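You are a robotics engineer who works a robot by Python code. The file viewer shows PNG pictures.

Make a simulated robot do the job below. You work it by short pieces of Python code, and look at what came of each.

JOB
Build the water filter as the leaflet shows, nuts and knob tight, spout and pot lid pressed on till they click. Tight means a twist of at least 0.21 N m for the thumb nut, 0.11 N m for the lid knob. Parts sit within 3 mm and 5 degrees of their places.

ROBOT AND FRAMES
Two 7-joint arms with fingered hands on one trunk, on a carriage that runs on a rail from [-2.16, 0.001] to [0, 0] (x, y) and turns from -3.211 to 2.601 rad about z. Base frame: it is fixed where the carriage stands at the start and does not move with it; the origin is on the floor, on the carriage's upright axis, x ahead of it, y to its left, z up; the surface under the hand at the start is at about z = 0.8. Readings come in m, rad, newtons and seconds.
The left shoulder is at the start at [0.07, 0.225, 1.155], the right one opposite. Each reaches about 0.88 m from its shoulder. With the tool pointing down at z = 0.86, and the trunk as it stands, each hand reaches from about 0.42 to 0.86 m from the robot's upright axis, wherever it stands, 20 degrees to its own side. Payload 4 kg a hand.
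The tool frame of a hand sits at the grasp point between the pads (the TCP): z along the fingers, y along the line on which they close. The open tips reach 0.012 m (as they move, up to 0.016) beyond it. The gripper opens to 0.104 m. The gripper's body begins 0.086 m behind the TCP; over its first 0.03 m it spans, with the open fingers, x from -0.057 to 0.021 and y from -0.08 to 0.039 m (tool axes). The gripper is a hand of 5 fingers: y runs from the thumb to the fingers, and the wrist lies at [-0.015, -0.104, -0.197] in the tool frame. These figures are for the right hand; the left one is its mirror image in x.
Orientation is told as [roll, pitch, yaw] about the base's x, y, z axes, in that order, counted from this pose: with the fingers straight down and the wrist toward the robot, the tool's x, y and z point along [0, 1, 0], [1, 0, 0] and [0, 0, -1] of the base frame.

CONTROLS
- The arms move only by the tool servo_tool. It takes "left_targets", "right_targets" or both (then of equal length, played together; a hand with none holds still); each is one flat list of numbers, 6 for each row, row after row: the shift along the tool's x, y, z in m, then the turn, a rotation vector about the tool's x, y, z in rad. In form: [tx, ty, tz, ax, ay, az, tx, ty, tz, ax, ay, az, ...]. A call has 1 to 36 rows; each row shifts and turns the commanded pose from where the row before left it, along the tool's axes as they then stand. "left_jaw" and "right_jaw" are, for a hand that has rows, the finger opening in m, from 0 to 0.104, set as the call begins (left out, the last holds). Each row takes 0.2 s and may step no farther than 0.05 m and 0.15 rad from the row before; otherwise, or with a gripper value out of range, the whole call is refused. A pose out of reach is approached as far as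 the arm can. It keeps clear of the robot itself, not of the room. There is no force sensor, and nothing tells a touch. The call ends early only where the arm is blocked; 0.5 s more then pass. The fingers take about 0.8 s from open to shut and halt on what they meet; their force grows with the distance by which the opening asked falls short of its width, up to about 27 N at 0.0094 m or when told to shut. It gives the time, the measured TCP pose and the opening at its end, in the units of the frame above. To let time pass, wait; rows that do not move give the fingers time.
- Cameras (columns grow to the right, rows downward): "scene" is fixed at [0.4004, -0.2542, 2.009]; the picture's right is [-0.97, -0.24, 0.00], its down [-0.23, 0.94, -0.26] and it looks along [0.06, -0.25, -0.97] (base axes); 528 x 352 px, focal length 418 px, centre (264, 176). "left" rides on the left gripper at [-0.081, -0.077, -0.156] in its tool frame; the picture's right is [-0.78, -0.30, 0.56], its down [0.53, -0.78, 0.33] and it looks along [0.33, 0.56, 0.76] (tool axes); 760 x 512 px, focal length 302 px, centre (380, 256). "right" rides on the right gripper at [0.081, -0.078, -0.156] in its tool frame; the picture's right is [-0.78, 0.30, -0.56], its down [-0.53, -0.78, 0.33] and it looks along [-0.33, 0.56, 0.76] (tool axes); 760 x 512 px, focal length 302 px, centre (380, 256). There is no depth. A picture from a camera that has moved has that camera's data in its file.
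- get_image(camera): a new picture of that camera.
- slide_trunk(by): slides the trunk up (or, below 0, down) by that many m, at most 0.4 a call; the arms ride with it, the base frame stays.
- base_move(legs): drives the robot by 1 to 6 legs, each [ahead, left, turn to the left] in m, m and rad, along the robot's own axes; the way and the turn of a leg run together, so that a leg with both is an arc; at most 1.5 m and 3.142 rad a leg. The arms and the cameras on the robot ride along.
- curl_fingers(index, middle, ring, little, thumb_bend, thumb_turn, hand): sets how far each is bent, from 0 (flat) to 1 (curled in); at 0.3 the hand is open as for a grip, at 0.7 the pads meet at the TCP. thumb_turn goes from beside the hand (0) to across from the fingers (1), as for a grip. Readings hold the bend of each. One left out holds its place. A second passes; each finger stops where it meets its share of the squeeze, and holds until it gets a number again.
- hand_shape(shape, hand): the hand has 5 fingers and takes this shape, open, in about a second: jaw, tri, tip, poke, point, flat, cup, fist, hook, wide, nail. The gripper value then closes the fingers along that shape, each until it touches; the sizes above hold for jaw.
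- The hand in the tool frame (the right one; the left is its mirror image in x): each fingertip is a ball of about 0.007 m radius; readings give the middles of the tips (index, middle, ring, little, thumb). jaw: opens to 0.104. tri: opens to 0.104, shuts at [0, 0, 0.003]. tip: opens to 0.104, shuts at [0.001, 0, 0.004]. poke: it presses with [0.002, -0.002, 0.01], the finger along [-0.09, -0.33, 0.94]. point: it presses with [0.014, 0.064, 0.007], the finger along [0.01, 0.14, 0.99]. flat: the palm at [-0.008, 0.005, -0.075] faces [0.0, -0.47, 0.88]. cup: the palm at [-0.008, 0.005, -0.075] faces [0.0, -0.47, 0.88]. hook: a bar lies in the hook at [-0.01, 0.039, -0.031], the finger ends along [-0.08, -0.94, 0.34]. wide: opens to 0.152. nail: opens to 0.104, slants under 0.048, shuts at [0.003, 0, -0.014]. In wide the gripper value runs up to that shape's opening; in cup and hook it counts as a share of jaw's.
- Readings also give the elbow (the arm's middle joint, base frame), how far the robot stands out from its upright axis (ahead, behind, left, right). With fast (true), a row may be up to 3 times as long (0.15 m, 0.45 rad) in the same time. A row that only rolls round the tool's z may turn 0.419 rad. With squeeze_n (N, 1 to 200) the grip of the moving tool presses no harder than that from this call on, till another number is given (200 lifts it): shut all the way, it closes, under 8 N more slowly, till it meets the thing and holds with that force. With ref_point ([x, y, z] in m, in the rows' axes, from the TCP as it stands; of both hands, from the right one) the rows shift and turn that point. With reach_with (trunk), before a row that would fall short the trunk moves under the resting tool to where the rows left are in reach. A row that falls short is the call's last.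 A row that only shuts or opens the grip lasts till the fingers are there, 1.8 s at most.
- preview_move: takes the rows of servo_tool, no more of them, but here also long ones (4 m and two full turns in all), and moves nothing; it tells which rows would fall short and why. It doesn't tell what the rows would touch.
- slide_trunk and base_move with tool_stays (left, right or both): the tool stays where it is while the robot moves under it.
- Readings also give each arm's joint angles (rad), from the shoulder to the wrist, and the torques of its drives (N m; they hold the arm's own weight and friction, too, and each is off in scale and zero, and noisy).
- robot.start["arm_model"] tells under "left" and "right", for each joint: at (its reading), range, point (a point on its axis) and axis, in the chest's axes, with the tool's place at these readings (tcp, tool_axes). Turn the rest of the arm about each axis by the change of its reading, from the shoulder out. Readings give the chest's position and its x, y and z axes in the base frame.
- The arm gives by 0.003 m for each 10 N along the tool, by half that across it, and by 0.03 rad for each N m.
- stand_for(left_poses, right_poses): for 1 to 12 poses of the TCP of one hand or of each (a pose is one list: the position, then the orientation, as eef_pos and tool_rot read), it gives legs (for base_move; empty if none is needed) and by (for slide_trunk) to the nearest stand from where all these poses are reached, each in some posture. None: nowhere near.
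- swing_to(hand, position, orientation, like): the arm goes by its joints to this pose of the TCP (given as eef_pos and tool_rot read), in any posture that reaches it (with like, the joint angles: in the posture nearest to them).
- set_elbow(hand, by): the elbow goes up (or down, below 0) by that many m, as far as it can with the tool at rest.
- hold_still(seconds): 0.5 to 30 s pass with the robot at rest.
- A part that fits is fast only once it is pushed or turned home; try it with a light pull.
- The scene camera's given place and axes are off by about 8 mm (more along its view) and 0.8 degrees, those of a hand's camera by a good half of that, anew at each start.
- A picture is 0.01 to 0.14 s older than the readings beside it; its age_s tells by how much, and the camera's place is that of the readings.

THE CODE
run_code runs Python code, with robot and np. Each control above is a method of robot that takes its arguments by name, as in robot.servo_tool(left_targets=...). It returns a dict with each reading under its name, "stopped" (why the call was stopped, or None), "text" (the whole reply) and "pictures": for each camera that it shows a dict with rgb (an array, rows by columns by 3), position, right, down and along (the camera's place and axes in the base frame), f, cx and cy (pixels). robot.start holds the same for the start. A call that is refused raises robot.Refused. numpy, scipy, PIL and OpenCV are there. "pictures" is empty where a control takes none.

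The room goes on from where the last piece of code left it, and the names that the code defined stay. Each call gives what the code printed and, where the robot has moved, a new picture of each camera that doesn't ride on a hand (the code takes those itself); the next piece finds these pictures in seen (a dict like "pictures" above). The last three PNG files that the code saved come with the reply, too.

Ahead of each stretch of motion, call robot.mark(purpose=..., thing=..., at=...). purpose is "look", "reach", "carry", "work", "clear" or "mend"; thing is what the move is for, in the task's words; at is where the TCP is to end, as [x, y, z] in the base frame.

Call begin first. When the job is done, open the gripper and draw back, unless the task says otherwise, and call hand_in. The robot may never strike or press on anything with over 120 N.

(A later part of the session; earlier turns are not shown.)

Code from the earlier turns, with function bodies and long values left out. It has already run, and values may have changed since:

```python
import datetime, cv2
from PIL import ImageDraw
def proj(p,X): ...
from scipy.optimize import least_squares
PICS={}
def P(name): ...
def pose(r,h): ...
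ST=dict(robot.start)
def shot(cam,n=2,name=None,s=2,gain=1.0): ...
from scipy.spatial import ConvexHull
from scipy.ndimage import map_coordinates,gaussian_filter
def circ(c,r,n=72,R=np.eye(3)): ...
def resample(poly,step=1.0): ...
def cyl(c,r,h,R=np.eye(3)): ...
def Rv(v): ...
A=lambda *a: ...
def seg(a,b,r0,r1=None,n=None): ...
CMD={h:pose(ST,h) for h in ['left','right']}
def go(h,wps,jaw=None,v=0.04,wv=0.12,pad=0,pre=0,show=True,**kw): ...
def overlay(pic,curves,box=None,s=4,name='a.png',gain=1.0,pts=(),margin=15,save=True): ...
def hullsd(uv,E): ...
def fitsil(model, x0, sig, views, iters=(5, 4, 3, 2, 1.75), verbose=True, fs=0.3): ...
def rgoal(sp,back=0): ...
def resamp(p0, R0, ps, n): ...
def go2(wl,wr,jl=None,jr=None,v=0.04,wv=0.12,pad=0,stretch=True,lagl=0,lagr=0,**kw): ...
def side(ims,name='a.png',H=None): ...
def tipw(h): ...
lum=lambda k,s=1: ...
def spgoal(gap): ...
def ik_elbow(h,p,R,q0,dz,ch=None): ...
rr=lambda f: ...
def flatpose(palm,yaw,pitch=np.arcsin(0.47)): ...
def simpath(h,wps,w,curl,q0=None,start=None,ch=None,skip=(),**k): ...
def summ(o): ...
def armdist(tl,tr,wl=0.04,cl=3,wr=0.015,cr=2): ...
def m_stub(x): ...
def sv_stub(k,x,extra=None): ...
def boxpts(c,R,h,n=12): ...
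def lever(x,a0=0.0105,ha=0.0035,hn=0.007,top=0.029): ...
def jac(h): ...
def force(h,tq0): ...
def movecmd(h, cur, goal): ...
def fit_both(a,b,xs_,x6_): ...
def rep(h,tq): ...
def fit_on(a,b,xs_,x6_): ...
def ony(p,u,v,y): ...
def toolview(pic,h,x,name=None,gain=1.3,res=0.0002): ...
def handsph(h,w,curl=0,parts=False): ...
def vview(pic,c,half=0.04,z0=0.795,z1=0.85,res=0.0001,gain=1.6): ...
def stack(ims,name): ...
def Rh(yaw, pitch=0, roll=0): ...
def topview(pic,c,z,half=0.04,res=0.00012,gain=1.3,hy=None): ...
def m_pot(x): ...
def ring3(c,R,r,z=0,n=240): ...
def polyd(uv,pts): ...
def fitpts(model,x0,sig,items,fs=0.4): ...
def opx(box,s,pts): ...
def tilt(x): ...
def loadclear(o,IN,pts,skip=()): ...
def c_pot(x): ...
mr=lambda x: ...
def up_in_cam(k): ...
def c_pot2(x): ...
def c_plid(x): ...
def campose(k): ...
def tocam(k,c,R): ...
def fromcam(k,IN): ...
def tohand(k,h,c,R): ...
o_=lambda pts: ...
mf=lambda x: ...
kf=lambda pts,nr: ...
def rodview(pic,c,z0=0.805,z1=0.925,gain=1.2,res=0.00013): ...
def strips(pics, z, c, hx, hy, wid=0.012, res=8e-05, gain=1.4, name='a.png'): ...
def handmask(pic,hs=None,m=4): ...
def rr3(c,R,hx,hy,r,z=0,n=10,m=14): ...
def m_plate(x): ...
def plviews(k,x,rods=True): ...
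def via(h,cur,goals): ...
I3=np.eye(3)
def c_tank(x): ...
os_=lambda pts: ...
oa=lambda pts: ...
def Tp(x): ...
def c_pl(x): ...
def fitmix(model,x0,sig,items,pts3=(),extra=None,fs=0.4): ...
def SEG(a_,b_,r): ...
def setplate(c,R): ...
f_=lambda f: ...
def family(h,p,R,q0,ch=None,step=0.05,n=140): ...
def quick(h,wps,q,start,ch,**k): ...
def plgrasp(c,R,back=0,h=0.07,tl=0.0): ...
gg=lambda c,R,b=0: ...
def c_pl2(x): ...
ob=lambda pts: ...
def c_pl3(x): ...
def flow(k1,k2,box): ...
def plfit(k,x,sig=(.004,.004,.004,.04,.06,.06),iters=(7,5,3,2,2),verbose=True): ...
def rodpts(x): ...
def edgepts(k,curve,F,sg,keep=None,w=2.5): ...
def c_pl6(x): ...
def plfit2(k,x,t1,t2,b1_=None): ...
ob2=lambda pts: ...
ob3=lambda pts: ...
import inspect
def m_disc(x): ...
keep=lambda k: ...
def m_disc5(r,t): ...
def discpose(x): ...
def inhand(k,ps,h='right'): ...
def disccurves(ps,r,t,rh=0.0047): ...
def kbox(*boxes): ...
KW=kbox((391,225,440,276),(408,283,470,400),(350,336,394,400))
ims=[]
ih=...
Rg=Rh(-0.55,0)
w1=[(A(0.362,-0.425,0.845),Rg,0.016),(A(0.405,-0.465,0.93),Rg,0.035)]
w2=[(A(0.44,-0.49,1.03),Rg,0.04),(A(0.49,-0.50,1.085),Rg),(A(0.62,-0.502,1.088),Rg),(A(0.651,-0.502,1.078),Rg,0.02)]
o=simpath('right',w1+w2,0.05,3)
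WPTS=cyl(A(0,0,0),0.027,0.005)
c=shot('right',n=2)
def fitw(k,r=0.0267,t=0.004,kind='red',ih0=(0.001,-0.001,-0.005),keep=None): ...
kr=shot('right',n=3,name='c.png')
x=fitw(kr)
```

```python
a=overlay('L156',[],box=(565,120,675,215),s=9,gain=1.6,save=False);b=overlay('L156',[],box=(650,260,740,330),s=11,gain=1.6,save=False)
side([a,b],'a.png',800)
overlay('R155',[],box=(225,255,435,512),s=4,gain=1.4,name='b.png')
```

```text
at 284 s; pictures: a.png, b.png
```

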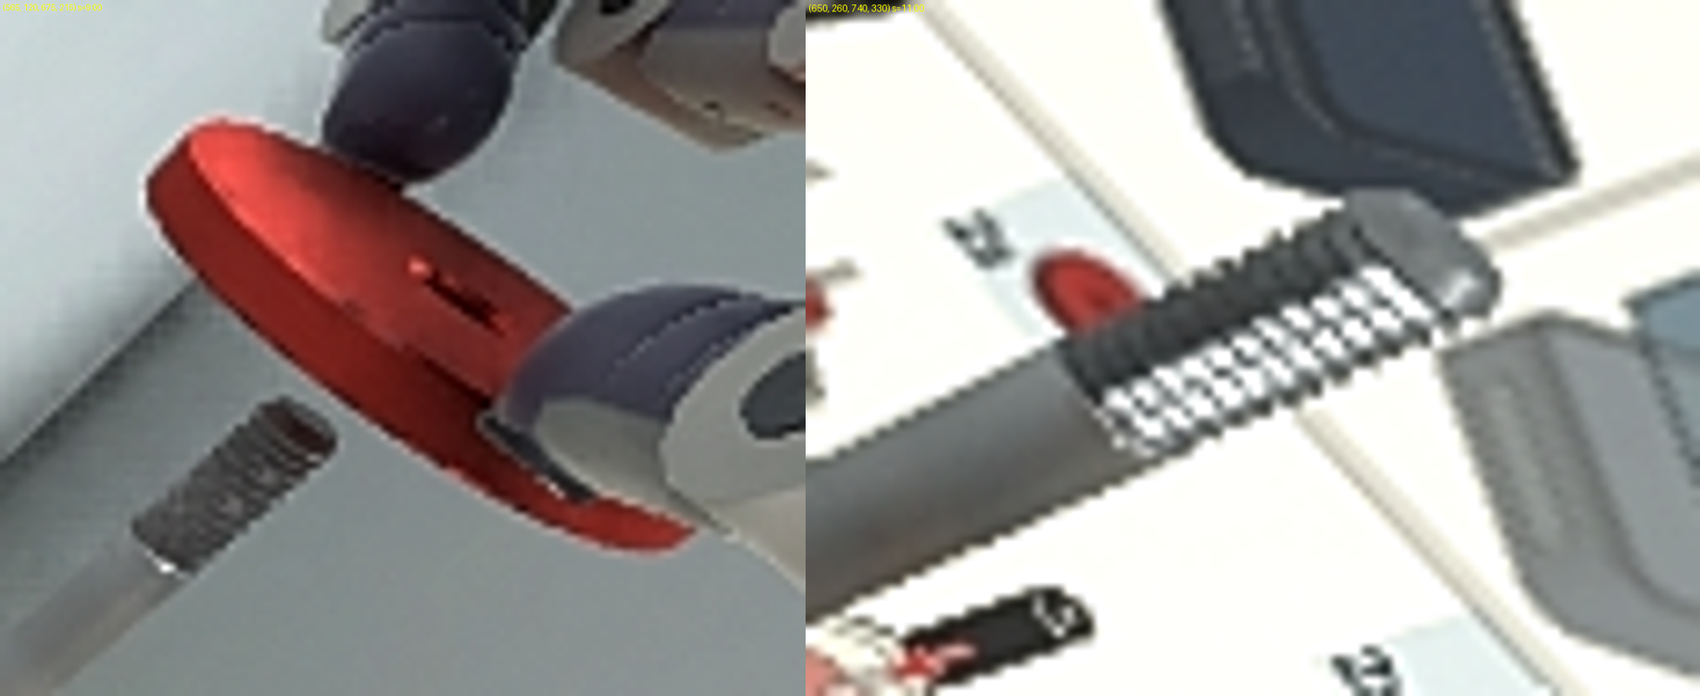

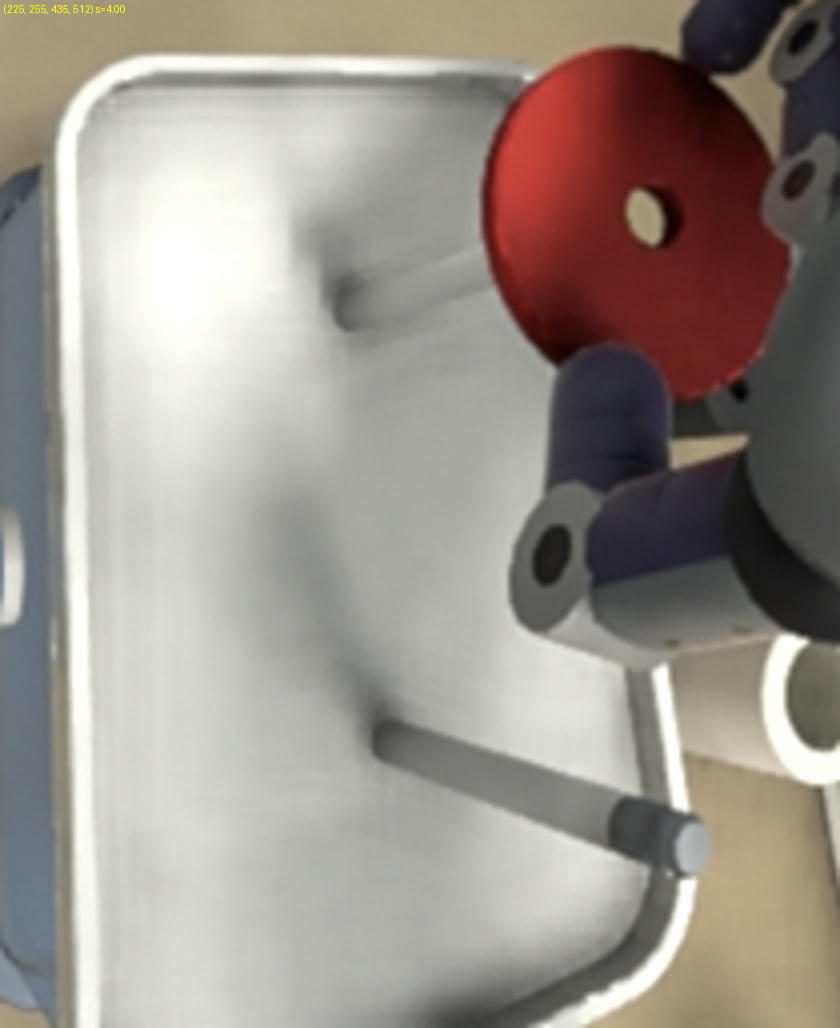

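```python
def cedges(rgb,pts,nr,w):
    s=np.arange(-w,w+0.01,0.25);Q=pts[:,None]+s[None,:,None]*nr[:,None];g=0
    for c in range(3):
        v=map_coordinates(rgb[c],[Q[...,1]-0.5,Q[...,0]-0.5],order=3,mode='nearest',prefilter=False);g=g+((v[:,2:]-v[:,:-2])*2)**2
    g=np.sqrt(g);k=(g*np.exp(-0.5*(s[1:-1]/(1.3*w))**2)).argmax(1);kk=np.clip(k,1,g.shape[1]-2);i=np.arange(len(k))
    for _ in range(3):
        kk=np.clip(kk+(g[i,kk+1]>g[i,kk]).astype(int)-(g[i,kk-1]>g[i,kk]).astype(int),1,g.shape[1]-2)
    a,b,c=g[i,kk-1],g[i,kk],g[i,kk+1];den=a-2*b+c
    off=s[1:-1][kk]+0.25*np.clip(0.5*(a-c)/np.where(np.abs(den)>1e-9,den,1),-1,1)
    ok=(b>=a)&(b>=c)&(pts[:,0]>4)&(pts[:,1]>4)&(pts[:,0]<rgb[0].shape[1]-4)&(pts[:,1]<rgb[0].shape[0]-4)
    return off,b,ok
from scipy.ndimage import spline_filter
PRE={}
def pre(k):
    if k not in PRE:PRE[k]=[spline_filter(gaussian_filter(PICS[k]['rgb'][...,c].astype(float),0.6)) for c in range(3)]
    return PRE[k]
def camd(p,d,piv):
    q=dict(p);M=Rv(np.array(d[3:]));q['position']=piv+M@(np.array(p['position'])-piv)+d[:3]
    for a in('right','down','along'):q[a]=M@np.array(p[a])
    return q
def bothmask(k,m=3):
    st=PICS[k]['st'];p=P(k);mask=np.zeros(p['rgb'].shape[:2],np.uint8);Z=np.full(mask.shape,9.0,np.float32)
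    for h in ('left','right'):
        pp,R=pose(st,h);tips=np.array(st[h+'_fingertips']);w=max(0.0,tips[0,1]-tips[4,1]-0.014);curl=int((tips[1:4,2]<-0.04).sum())
        S=handsph(h,w,curl)
        if st[h+'_shape']=='nail':
            dz=tips[4,2]
            S['thumb']=np.vstack([seg((0,-0.027,-0.082),(0,-0.04,-0.052),0.018,0.012),seg((0,-0.04,-0.052),tips[4]+A(0,-0.021,-0.008),0.011,0.0095),seg(tips[4]+A(0,-0.021,-0.008),tips[4],0.0095,0.008)])
            S['index']=np.vstack([seg((0.002,0.026,-0.074),tips[0]+A(0,0.026,-0.028),0.0105,0.0085),seg(tips[0]+A(0,0.026,-0.028),tips[0]+A(0,0.017,-0.006),0.0085,0.008),seg(tips[0]+A(0,0.017,-0.006),tips[0],0.008,0.007)])
        for n,v in S.items():
            if n=='cam' and h==p['cam']:continue
            X=v[:,:3]@R.T+pp;z=(X-p['position'])@p['along'];uv=proj(p,X)
            for (u,vv),r,zz,xx in sorted(zip(uv,v[:,3],z,X),key=lambda t:-t[2]):
                if zz>0.03 and abs(u)<3000 and abs(vv)<3000:
                    t=np.full(mask.shape,9.0,np.float32);dd=np.linalg.norm(xx-p['position']);cv2.circle(t,(int(u),int(vv)),int(p['f']*r/zz*(dd/zz)**0.7+m),float(zz),-1);Z=np.minimum(Z,t)
    return Z
HZ={}
def bundle(model,par,pics,use,occ=None,iters=(4,3,2,1.5,1.5),cs=(0.002,0.004),piv=A(0.61,-0.502,1.04),keep={},d0=None,gmin=4,verbose=True,fs=0.3,fix=()):
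    # par: {name:(x0,sig)}; model(v)->{obj:points}; use: {pic:[obj,...]}; occ: objects that hide others
    names=list(par);x0=np.array([par[n][0] for n in names],float);sg=np.array([par[n][1] for n in names],float);fr=sg>0;nf=fr.sum()
    y=np.zeros(nf+6*len(pics));cs6=np.repeat(cs,3);D0={k:np.zeros(6) for k in pics};D0.update(d0 or {});PP={k:P(k) for k in pics}
    for k in pics:
        if k not in HZ:HZ[k]=bothmask(k)
    def un(y):
        x=x0.copy();x[fr]+=y[:nf]*sg[fr];ds={k:D0[k]+y[nf+6*i:nf+6*i+6]*cs6*(0.001 if k in fix else 1) for i,k in enumerate(pics)}
        return dict(zip(names,x)),{k:camd(PP[k],ds[k],piv) for k in pics},ds
    for w in iters:
        v,C,ds=un(y);M=model(v);E=[]
        for k in pics:
            c=C[k];UV={n:proj(c,M[n]) for n in M};ZZ={n:(M[n]-c['position'])@c['along'] for n in M}
            for n in use[k]:
                uv=UV[n];hv=ConvexHull(uv).vertices;pts,nr=resample(uv[hv],1.5);off,g,ok=cedges(pre(k),pts,nr,w)
                zz=ZZ[n][hv][np.argmin(np.linalg.norm(pts[:,None]-uv[hv][None],axis=-1),1)]
                iu=np.clip(pts[:,0].astype(int),0,HZ[k].shape[1]-1);iv=np.clip(pts[:,1].astype(int),0,HZ[k].shape[0]-1)
                ok&=~(HZ[k][iv,iu]<zz+0.02)
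                for o in (occ or {}).get(n,()):
                    if o in UV:ok&=hullsd(UV[o],pts)>2.0
                if (k,n) in keep:ok&=keep[k,n](pts,nr)
                ok&=g>gmin
                if ok.sum()>3:E.append((k,n,(pts+off[:,None]*nr)[ok],np.clip(g[ok]/25,0.3,1)))
        def f(y):
            v,C,_=un(y);M=model(v)
            return np.concatenate([hullsd(proj(C[k],M[n]),e)*wt/fs for k,n,e,wt in E]+[y])
        def loss(z):
            n=len(z)-len(y);s2=(1.2 if w<3 else 3)**2;r=np.empty((3,len(z)));t=1+z[:n]/s2
            r[0,:n]=s2*np.log(t);r[1,:n]=1/t;r[2,:n]=-1/t**2/s2;r[0,n:]=z[n:];r[1,n:]=1;r[2,n:]=0;return r
        s=least_squares(f,y,loss=loss,max_nfev=15,diff_step=None);y=s.x
    v,C,ds=un(y);M=model(v);sd=np.zeros(len(x0));sd[fr]=np.sqrt(np.diag(np.linalg.pinv(s.jac.T@s.jac)))[:nf]*sg[fr]*2
    if verbose:
        print('  '.join(f'{n}={v[n]:.4f}±{e:.4f}' for n,e,ff in zip(names,sd,fr) if ff))
        print({k:np.r_[ds[k][:3]*1000,ds[k][3:]*1000].round(1).tolist() for k in pics},[(k,n,len(e),round(float(np.median(np.abs(hullsd(proj(C[k],M[n]),e)))),2)) for k,n,e,_ in E])
    return dict(v=v,C=C,ds=ds,E=E,M=M)
def bshow(B,k,box=None,s=5,gain=1.4,extra=(),objs=None):
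    c=B['C'][k];M=B['M']
    if box is None:
        uv=np.vstack([proj(c,M[n]) for n in objs]);box=(max(0,int(uv[:,0].min())-12),max(0,int(uv[:,1].min())-12),min(760,int(uv[:,0].max())+12),min(512,int(uv[:,1].max())+12));s=min(12,900/max(box[2]-box[0],box[3]-box[1]))
    im=overlay(c,list(extra),box=box,s=s,gain=gain,save=False);d=ImageDraw.Draw(im)
    for n in M:
        uv=proj(c,M[n]);q=(uv[ConvexHull(uv).vertices]-box[:2])*s;d.line([tuple(t) for t in np.vstack([q,q[:1]])],fill='cyan',width=1)
    for kk,n,e,wt in B['E']:
        if kk==k:
            for u,v in (e-box[:2])*s:d.ellipse([u-1.3,v-1.3,u+1.3,v+1.3],fill='yellow')
    return im
GP=dict(H=1.070,s=0.0432,rr=0.00385,zf=0.963,hx=0.1004,hy=0.0626,zb=0.958,ch=0.0012)
PC=A(0.6087,-0.502,0)
def m_stack(v):
    g=dict(GP);g.update({k:v[k] for k in GP if k in v});o={}
    for i,sg in((1,-1),(2,1)):
        c=PC+A(sg*g['s'],0,0);o[f'rod{i}']=np.vstack([circ(c+A(0,0,g['zf']),g['rr'],24),circ(c+A(0,0,g['H']-g['ch']),g['rr'],24),circ(c+A(0,0,g['H']),g['rr']-g['ch']*0.7,24)])
    o['plate']=np.vstack([rr3(PC,I3,g['hx'],g['hy'],0.021,0.975,m=3),rr3(PC,I3,g['hx'],g['hy'],0.021,g['zb'],m=3)])
    return o
def m_part(v):
    o=m_stack(v);o['part']=cyl(A(v['x'],v['y'],v['z']),v['r'],v['t'],Rv(A(v['a'],v['b'],0)));return o
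par=dict(x=(0.651,0.003),y=(-0.502,0.003),z=(1.081,0.003),a=(0.02,0.1),b=(0.01,0.1),r=(0.0267,0.0004),t=(0.0055,0.001),H=(1.070,0.0015),s=(0.0432,0.0004),rr=(0.00385,0.0002),zf=(0.963,0.002),hx=(0.1004,0.0006),hy=(0.0626,0.0006),zb=(0.958,0.003))
OCC={'plate':['rod1','rod2','part'],'rod1':['part'],'rod2':['part']}
B=bundle(m_part,par,['L156','R155'],{'L156':['rod1','rod2','plate','part'],'R155':['rod1','rod2','plate','part']},OCC,iters=(5,4,3,2,1.5,1.5))
bshow(B,'L156',(420,120,740,470),3).save('a.png');bshow(B,'R155',(225,255,435,512),4).save('b.png')
```

```text
x=0.6525±0.0003  y=-0.5032±0.0003  z=1.0797±0.0007  a=-0.0319±0.0092  b=-0.0049±0.0068  r=0.0266±0.0002  t=0.0051±0.0005  H=1.0688±0.0006  s=0.0435±0.0003  rr=0.0039±0.0000  zf=0.9626±0.0003  hx=0.1013±0.0006  hy=0.0594±0.0004  zb=0.9550±0.0004
{'L156': [-0.3, 1.8, 0.3, 0.5, 0.3, -7.0], 'R155': [1.6, -0.7, -0.1, 0.3, 4.1, -6.9]} [('L156', 'rod1', 198, 0.09), ('L156', 'rod2', 186, 0.27), ('L156', 'plate', 177, 0.14), ('L156', 'part', 82, 0.1), ('R155', 'rod1', 117, 0.07), ('R155', 'rod2', 43, 0.24), ('R155', 'plate', 93, 0.14), ('R155', 'part', 95, 0.11)]
at 284 s; pictures: a.png, b.png
```

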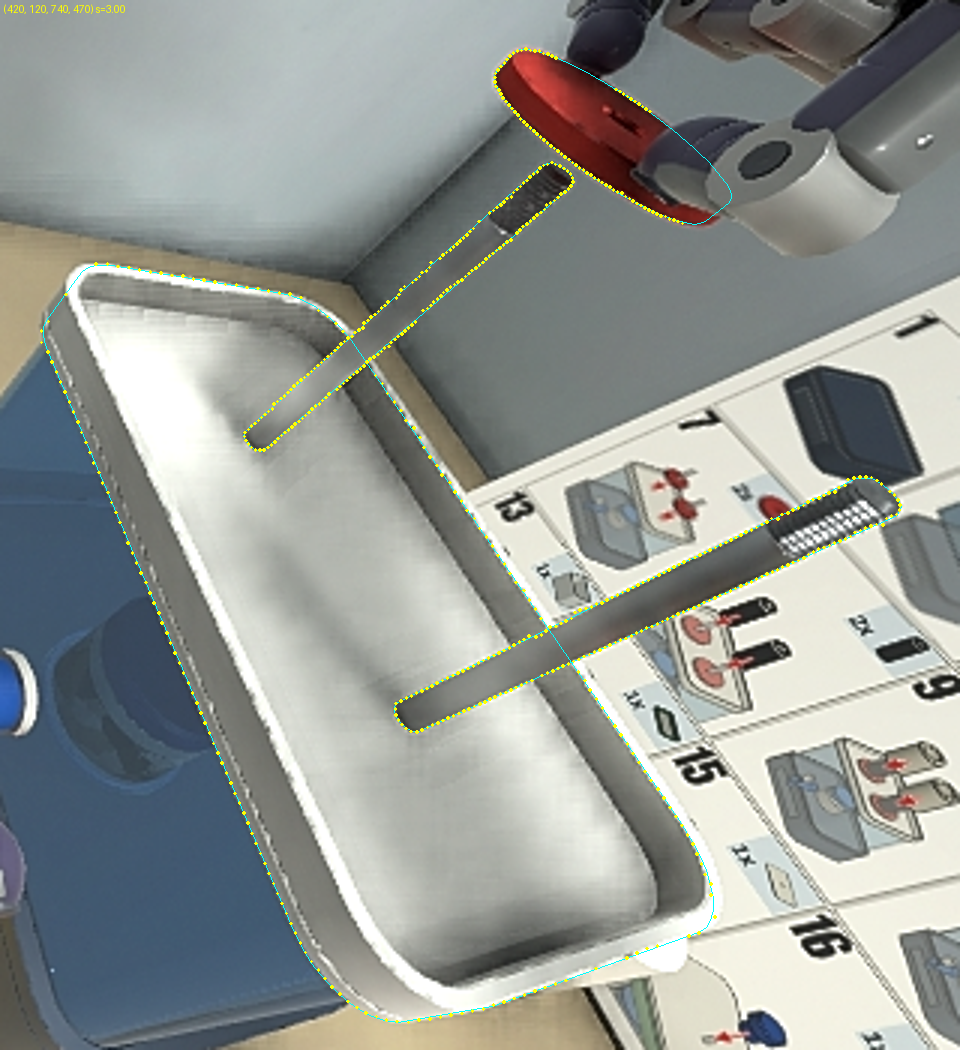

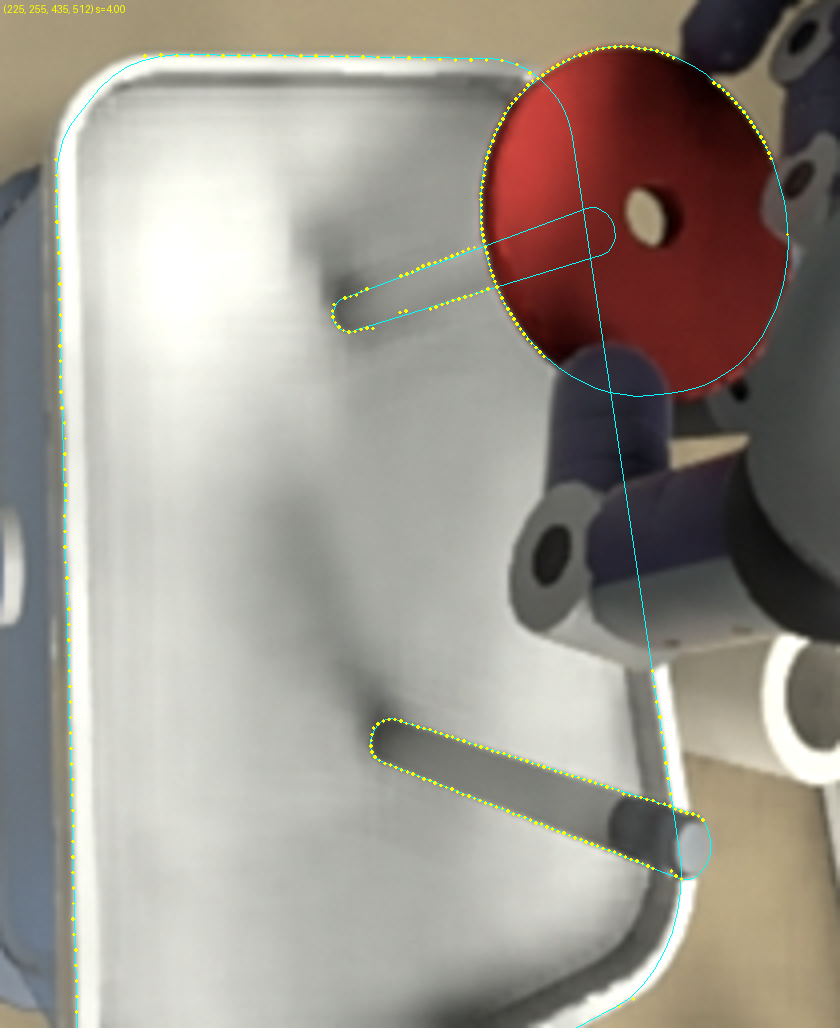

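```python
def cedges(rgb,pts,nr,w,sign=0):
    s=np.arange(-w,w+0.01,0.25);Q=pts[:,None]+s[None,:,None]*nr[:,None];G=[]
    for c in range(3):
        v=map_coordinates(rgb[c],[Q[...,1]-0.5,Q[...,0]-0.5],order=3,mode='nearest',prefilter=False);G.append(-(v[:,2:]-v[:,:-2])*2)
    G=np.array(G)
    if isinstance(sign,tuple):g=np.clip(np.tensordot(np.array(sign,float)/np.linalg.norm(sign),G,1),0,None)
    elif sign:g=np.clip(sign*G.sum(0)/1.732,0,None)
    else:g=np.sqrt((G**2).sum(0))
    k=(g*np.exp(-0.5*(s[1:-1]/(1.3*w))**2)).argmax(1);kk=np.clip(k,1,g.shape[1]-2);i=np.arange(len(k))
    for _ in range(3):
        kk=np.clip(kk+(g[i,kk+1]>g[i,kk]).astype(int)-(g[i,kk-1]>g[i,kk]).astype(int),1,g.shape[1]-2)
    a,b,c=g[i,kk-1],g[i,kk],g[i,kk+1];den=a-2*b+c
    off=s[1:-1][kk]+0.25*np.clip(0.5*(a-c)/np.where(np.abs(den)>1e-9,den,1),-1,1)
    ok=(b>=a)&(b>=c)&(pts[:,0]>4)&(pts[:,1]>4)&(pts[:,0]<rgb[0].shape[1]-4)&(pts[:,1]<rgb[0].shape[0]-4)
    return off,b,ok
src=inspect.getsource(bundle).replace("cedges(pre(k),pts,nr,w)","cedges(pre(k),pts,nr,w,SGN.get((k,n),SGN.get(n,0)))").replace("ok&=~(HZ[k][iv,iu]<zz+0.02)","ok&=~(HZ[k][iv,iu]<zz+0.02)|((k,n) in nomask)").replace("fix=()):","fix=(),nomask=()):")
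BSRC=src;exec(src)
SGN={'rimo':1,'rimi':-1}
GP.update(rw=0.003,pr=0.021)
def m_stack(v):
    g=dict(GP);g.update({k:v[k] for k in GP if k in v});o={}
    for i,sg in((1,-1),(2,1)):
        c=PC+A(sg*g['s'],0,0);o[f'rod{i}']=np.vstack([circ(c+A(0,0,g['zf']),g['rr'],24),circ(c+A(0,0,g['H']-g['ch']),g['rr'],24),circ(c+A(0,0,g['H']),g['rr']-g['ch']*0.7,24)])
    o['rimo']=rr3(PC,I3,g['hx'],g['hy'],g['pr'],0.975,m=3);o['rimi']=rr3(PC,I3,g['hx']-g['rw'],g['hy']-g['rw'],g['pr']-g['rw'],0.975,m=3)
    return o
par.pop('zb');par.update(rw=(0.003,0.0005),pr=(0.021,0.002))
OCC={'rimo':['rod1','rod2','part'],'rimi':['rod1','rod2','part'],'rod1':['part'],'rod2':['part']}
al=['rod1','rod2','rimo','rimi','part']
KR=kbox((391,225,440,276),(415,283,470,345),(358,338,394,400),(405,335,470,400))
KL=kbox((600,100,640,145),(622,150,700,190))
B=bundle(m_part,par,['L156','R155'],{'L156':al,'R155':al},OCC,iters=(5,4,3,2,1.5,1.5),keep={('R155','part'):KR,('L156','part'):KL},nomask=[('R155','part'),('L156','part')])
bshow(B,'L156',(420,120,740,470),3).save('a.png');bshow(B,'R155',(225,255,435,512),4).save('b.png')
```

```text
x=0.6522±0.0003  y=-0.5034±0.0003  z=1.0789±0.0007  a=-0.0250±0.0086  b=-0.0033±0.0070  r=0.0265±0.0002  t=0.0052±0.0005  H=1.0681±0.0006  s=0.0433±0.0003  rr=0.0039±0.0000  zf=0.9624±0.0002  hx=0.1008±0.0006  hy=0.0630±0.0004  rw=0.0038±0.0001  pr=0.0216±0.0003
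{'L156': [0.1, 0.6, -0.7, 1.5, -0.1, -5.1], 'R155': [1.5, -1.3, -1.5, 0.7, 3.7, -6.9]} [('L156', 'rod1', 198, 0.1), ('L156', 'rod2', 185, 0.27), ('L156', 'rimo', 182, 0.16), ('L156', 'rimi', 179, 0.28), ('L156', 'part', 68, 0.09), ('R155', 'rod1', 117, 0.08), ('R155', 'rod2', 43, 0.23), ('R155', 'rimo', 100, 0.2), ('R155', 'rimi', 109, 0.19), ('R155', 'part', 83, 0.08)]
at 284 s; pictures: a.png, b.png
```

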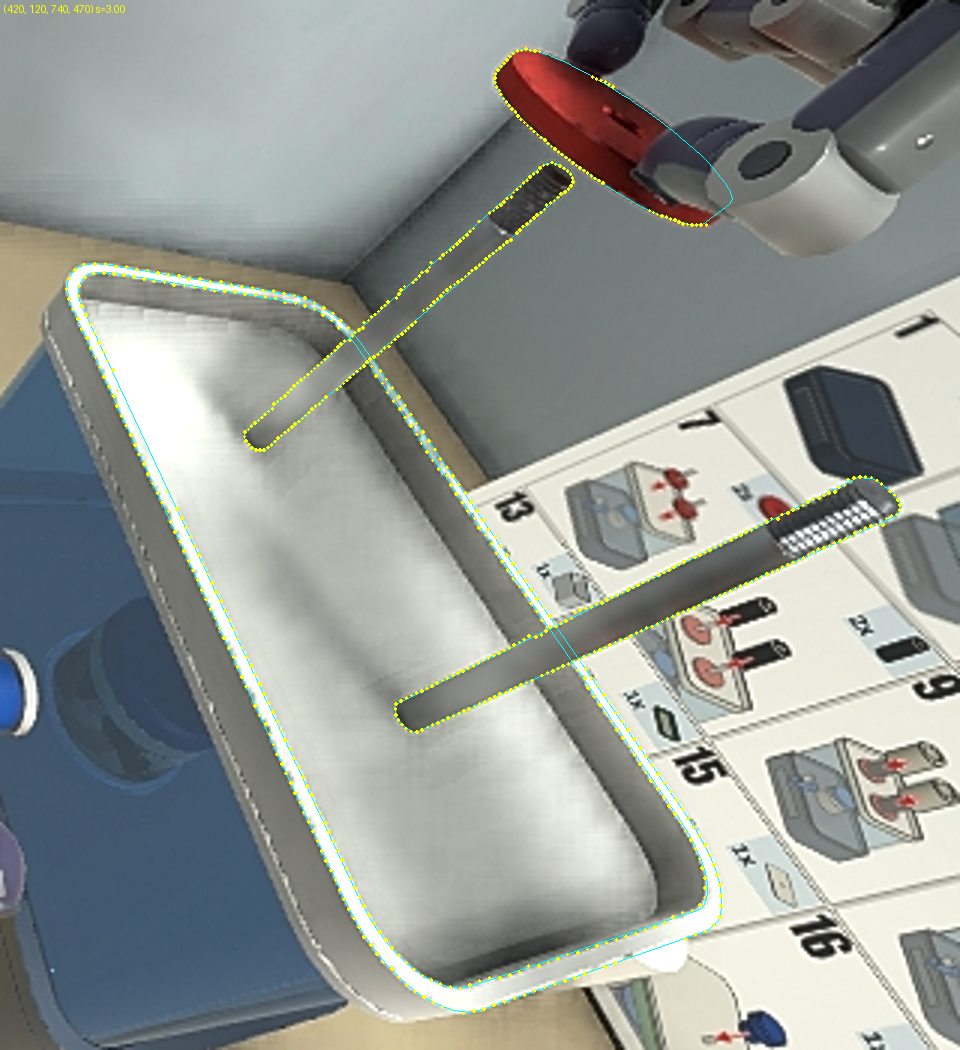

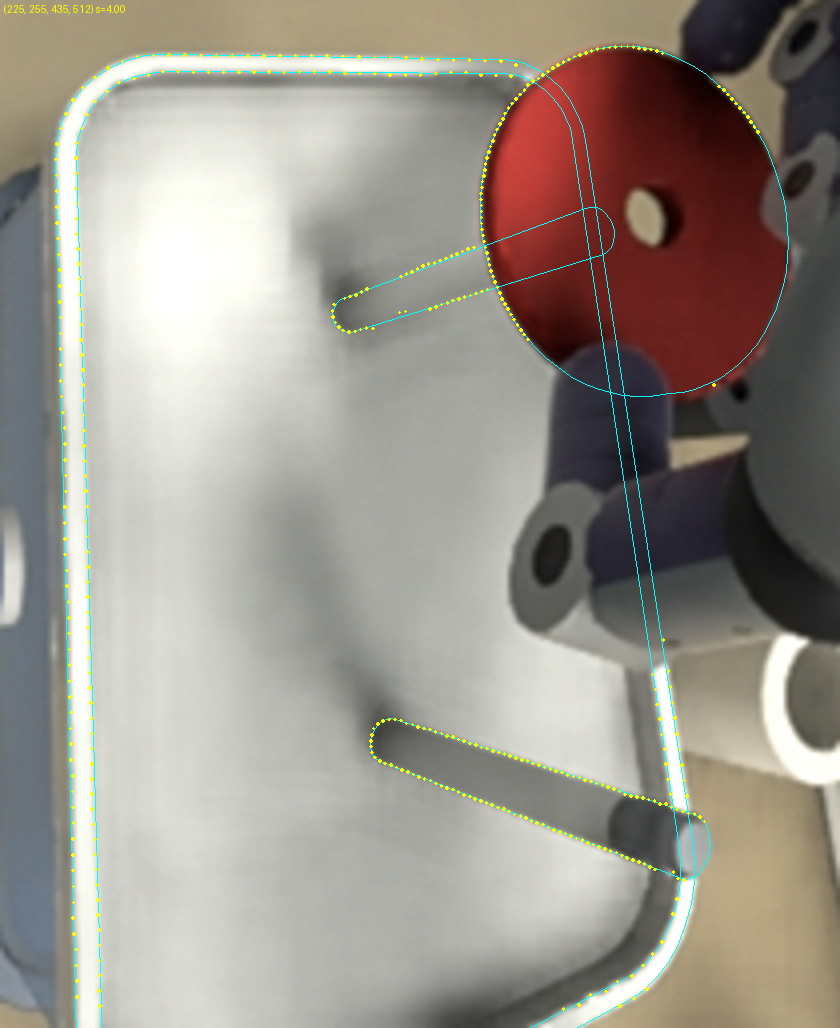

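```python
def partpose(B,v=None):v=v or B['v'];return A(v['x'],v['y'],v['z']),Rv(A(v['a'],v['b'],0))
ps=partpose(B);v=B['v']
a=overlay(B['C']['L156'],disccurves(ps,v['r'],v['t']),box=(578,128,665,202),s=11,gain=2,save=False)
b=overlay(B['C']['R155'],disccurves(ps,v['r'],v['t']),box=(338,258,432,362),s=9,gain=2,save=False)
side([a,b],'a.png',850)
print(proj(B['C']['R155'],ps[0]))
```

```text
[385.8231 308.834 ]
at 284 s; pictures: a.png
```

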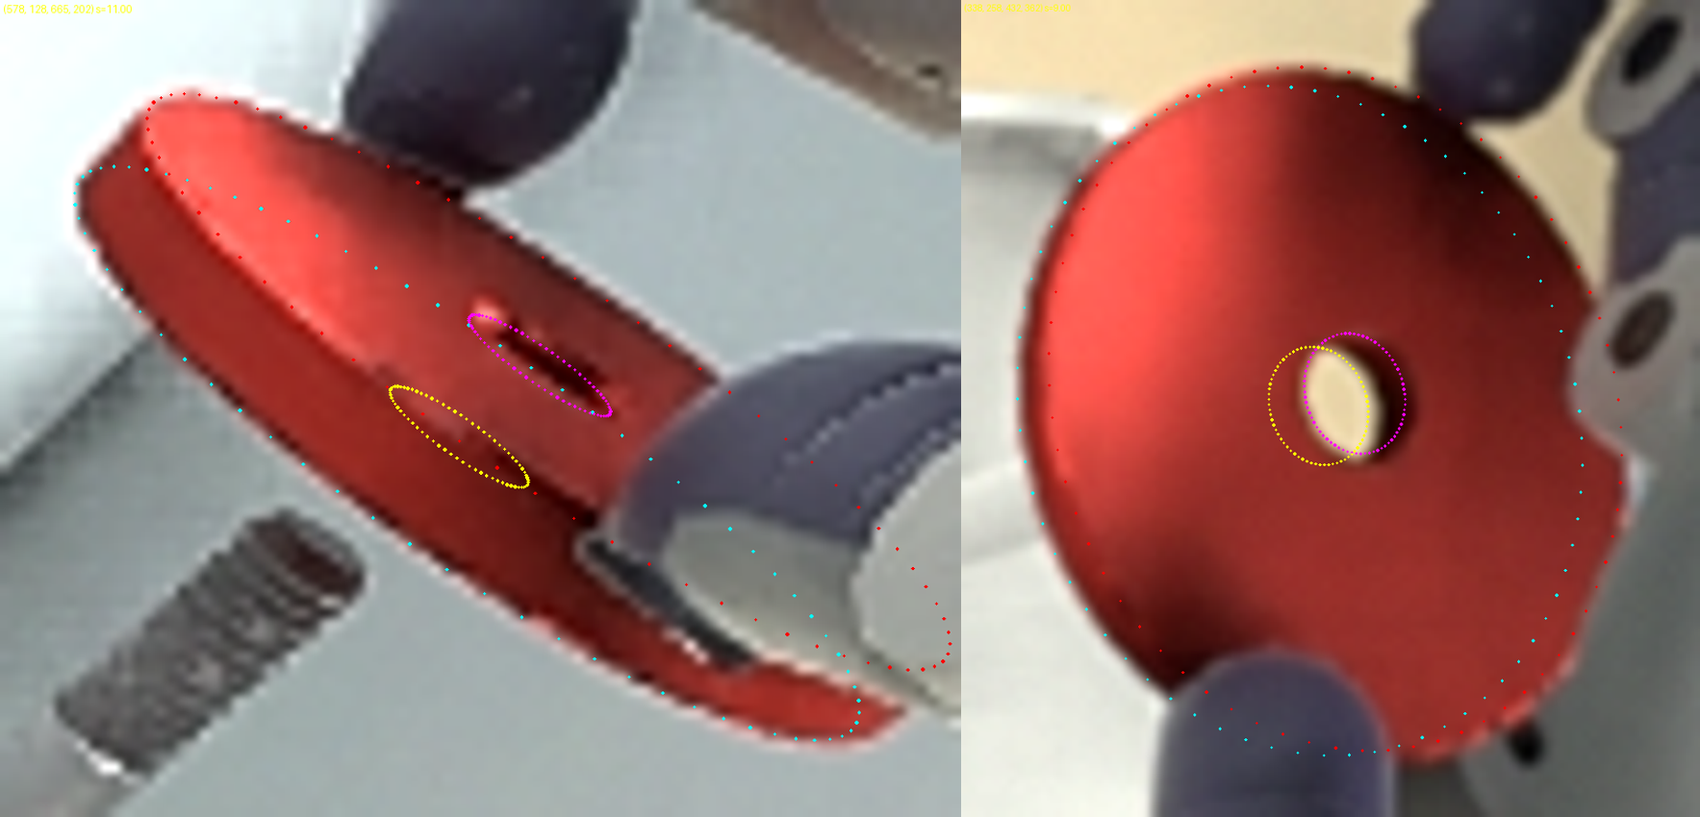

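```python
src=BSRC.replace("nomask=()):","nomask=(),pp=()):").replace("for k,n,e,wt in E]+[y])","for k,n,e,wt in E]+[np.tile((proj(C[k],fn(v))-np.array(u))/fs,wt) for k,fn,u,wt in pp]+[y])")
BSRC=src;exec(src)
def lens(k,uv0,r=8):
    a=PICS[k]['rgb'].astype(float);u0,v0=int(uv0[0]),int(uv0[1]);g=a[v0-r:v0+r+1,u0-r:u0+r+1,1]
    th=(g.max()+np.median(g))/2;G=cv2.resize(g,None,fx=8,fy=8,interpolation=cv2.INTER_CUBIC)>th
    n,lab,st_,ce=cv2.connectedComponentsWithStats(G.astype(np.uint8));i=1+np.argmax(st_[1:,4]);return (ce[i]+0.5)/8+[u0-r,v0-r]
SGN['part']=(1,-0.6,-0.4)
KR=kbox((391,225,440,276),(417,283,470,312),(358,340,394,400),(414,320,470,345))
KL=kbox((607,100,621,147),(640,150,700,190))
hc=lens('R155',(386,309));print(hc)
cen=lambda v:A(v['x'],v['y'],v['z'])
B=bundle(m_part,par,['L156','R155'],{'L156':al,'R155':al},OCC,iters=(5,4,3,2,1.5,1.5),keep={('R155','part'):KR,('L156','part'):KL},nomask=[('R155','part'),('L156','part')],pp=[('R155',cen,hc,10)])
ps=partpose(B);v=B['v']
a=bshow(B,'L156',(578,128,665,202),11,2,disccurves(ps,v['r'],v['t'])[2:]);b=bshow(B,'R155',(338,258,432,362),9,2,disccurves(ps,v['r'],v['t'])[2:])
side([a,b],'a.png',850)
```

```text
[386.2516 309.3527]
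x=0.6519±0.0003  y=-0.5040±0.0003  z=1.0789±0.0007  a=-0.0321±0.0102  b=-0.0049±0.0086  r=0.0270±0.0002  t=0.0048±0.0005  H=1.0680±0.0006  s=0.0433±0.0003  rr=0.0039±0.0000  zf=0.9624±0.0002  hx=0.1007±0.0006  hy=0.0629±0.0004  rw=0.0039±0.0001  pr=0.0216±0.0003
{'L156': [0.2, 0.4, -0.8, 1.1, -0.2, -5.3], 'R155': [1.6, -1.3, -1.7, -1.1, 4.7, -7.2]} [('L156', 'rod1', 198, 0.09), ('L156', 'rod2', 185, 0.27), ('L156', 'rimo', 182, 0.16), ('L156', 'rimi', 179, 0.28), ('L156', 'part', 96, 0.1), ('R155', 'rod1', 117, 0.07), ('R155', 'rod2', 43, 0.26), ('R155', 'rimo', 100, 0.2), ('R155', 'rimi', 111, 0.19), ('R155', 'part', 82, 0.23)]
at 284 s; pictures: a.png
```

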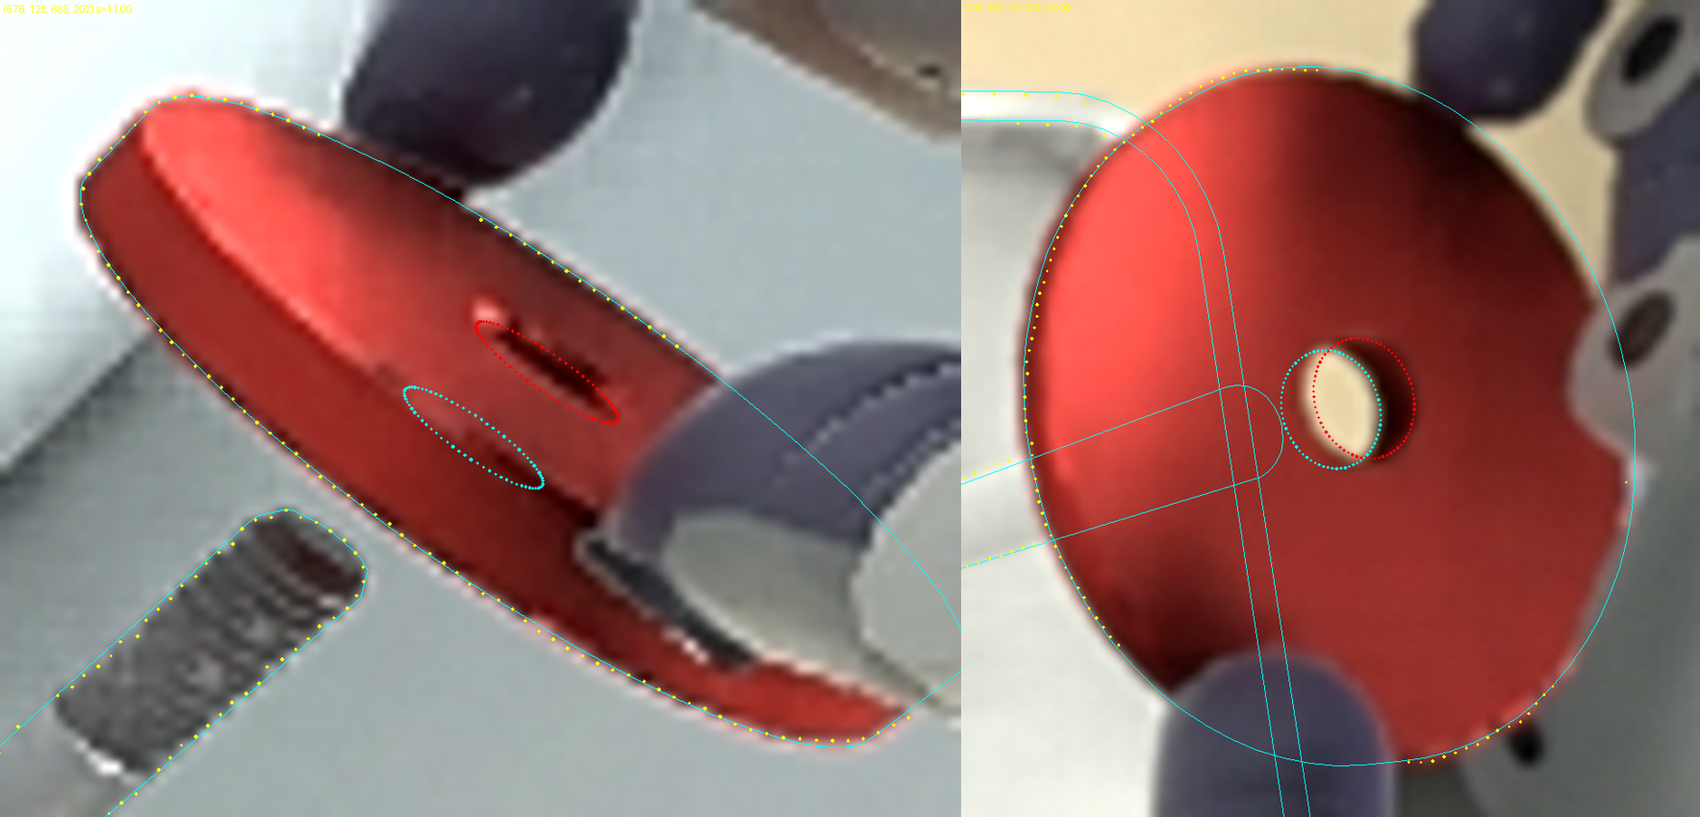

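```python
SGN.pop('part')
GP.update(H=1.0682,s=0.0433,rr=0.0039,zf=0.9624,hx=0.1007,hy=0.0629,rw=0.0038,pr=0.0216)
DL=B['ds']['L156'].copy()
tq0=ST['right_joint torques'];pc,Rc=CMD['right']
go('right',[(pc+A(0,0.0016,-0.004),Rc,0.005),(pc+A(0,0.0016,-0.008),Rc,0.004)],pad=1,show=False);rep('right',tq0)
kr=shot('right',n=3);kl=shot('left',n=3)
par=dict(x=(0.652,0.003),y=(-0.502,0.003),z=(1.071,0.003),a=(-0.02,0.1),b=(0,0.1),r=(0.0268,0.0002),t=(0.0051,0.0003))
KL=kbox((600,100,618,152),(634,155,700,195))
B=bundle(m_part,par,[kl,kr],{kl:al,kr:al},OCC,keep={(kr,'part'):KR,(kl,'part'):KL},nomask=[(kr,'part'),(kl,'part')],d0={kl:DL})
ps=partpose(B);v=B['v']
a=bshow(B,kl,(570,135,657,209),11,2,disccurves(ps,v['r'],v['t'])[2:]);b=bshow(B,kr,(338,258,432,362),9,2,disccurves(ps,v['r'],v['t'])[2:])
side([a,b],'a.png',850)
```

```text
pos [ 0.6523 -0.5018  1.0676] err [ 2.3 -1.4 -0.4] rot [ 0.002  0.001 -0.002] F [-1.4 -0.4  0.6] w 0.048
pic R157
pic L158
x=0.6519±0.0002  y=-0.5023±0.0003  z=1.0711±0.0001  a=-0.0285±0.0068  b=-0.0040±0.0061  r=0.0267±0.0001  t=0.0052±0.0004
{'L158': [-0.0, 0.4, -0.6, 2.0, 0.2, -5.9], 'R157': [1.7, 0.1, 0.9, -0.5, 1.1, -6.2]} [('L158', 'rod1', 198, 0.08), ('L158', 'rod2', 157, 0.27), ('L158', 'rimo', 181, 0.16), ('L158', 'rimi', 185, 0.3), ('L158', 'part', 106, 0.12), ('R157', 'rod1', 83, 0.09), ('R157', 'rod2', 37, 0.29), ('R157', 'rimo', 85, 0.2), ('R157', 'rimi', 88, 0.23), ('R157', 'part', 96, 0.15)]
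at 284 s; pictures: scene, a.png
```

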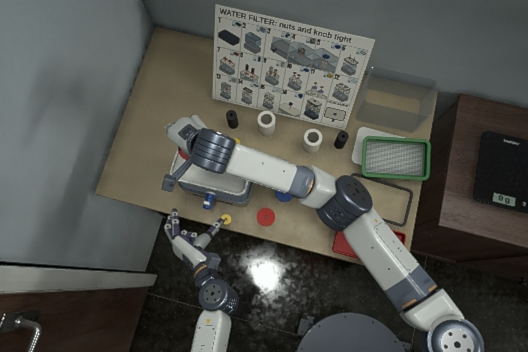

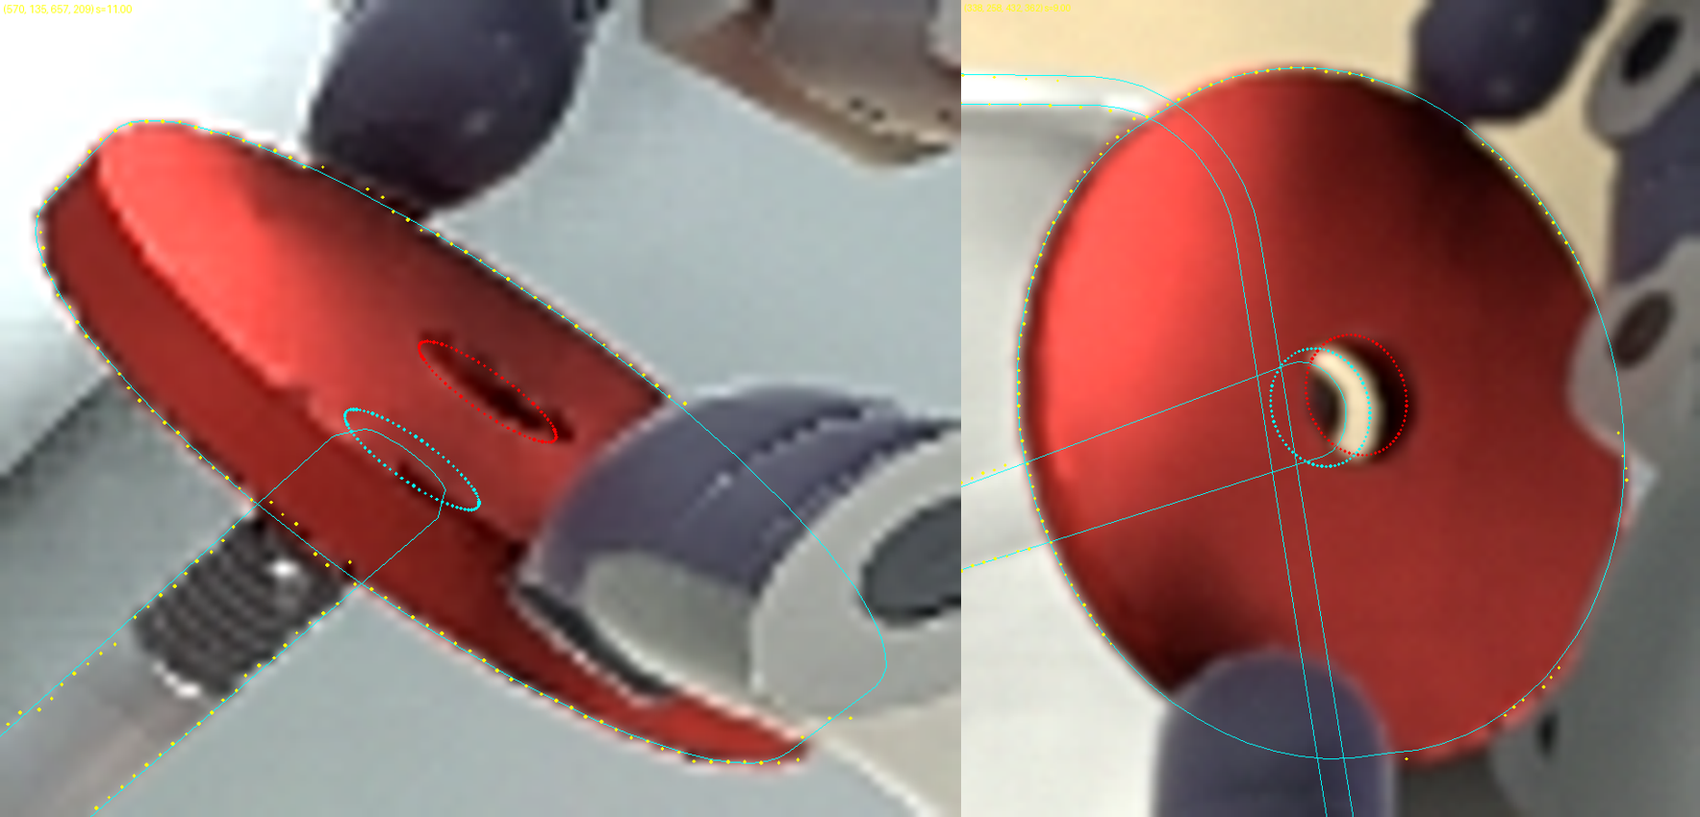

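```python
pc,Rc=CMD['right']
go('right',[(pc+A(0,0.0004,-0.006),Rc,0.003),(pc+A(0,0.0004,-0.020),Rc,0.007)],pad=1,show=False);rep('right',tq0)
kr=shot('right',n=2);kl=shot('left',n=2)
side([overlay(kl,[],box=(550,130,670,230),s=8,gain=2,save=False),overlay(kr,[],box=(338,258,432,362),s=8,gain=2,save=False)],'a.png',800)
```

```text
pos [ 0.6504 -0.5003  1.0486] err [ 0.4 -0.3  0.6] rot [ 0.002  0.001 -0.002] F [ 0.5 -0.2  0.8] w 0.0447
pic R159
pic L160
at 286 s; pictures: scene, a.png
```

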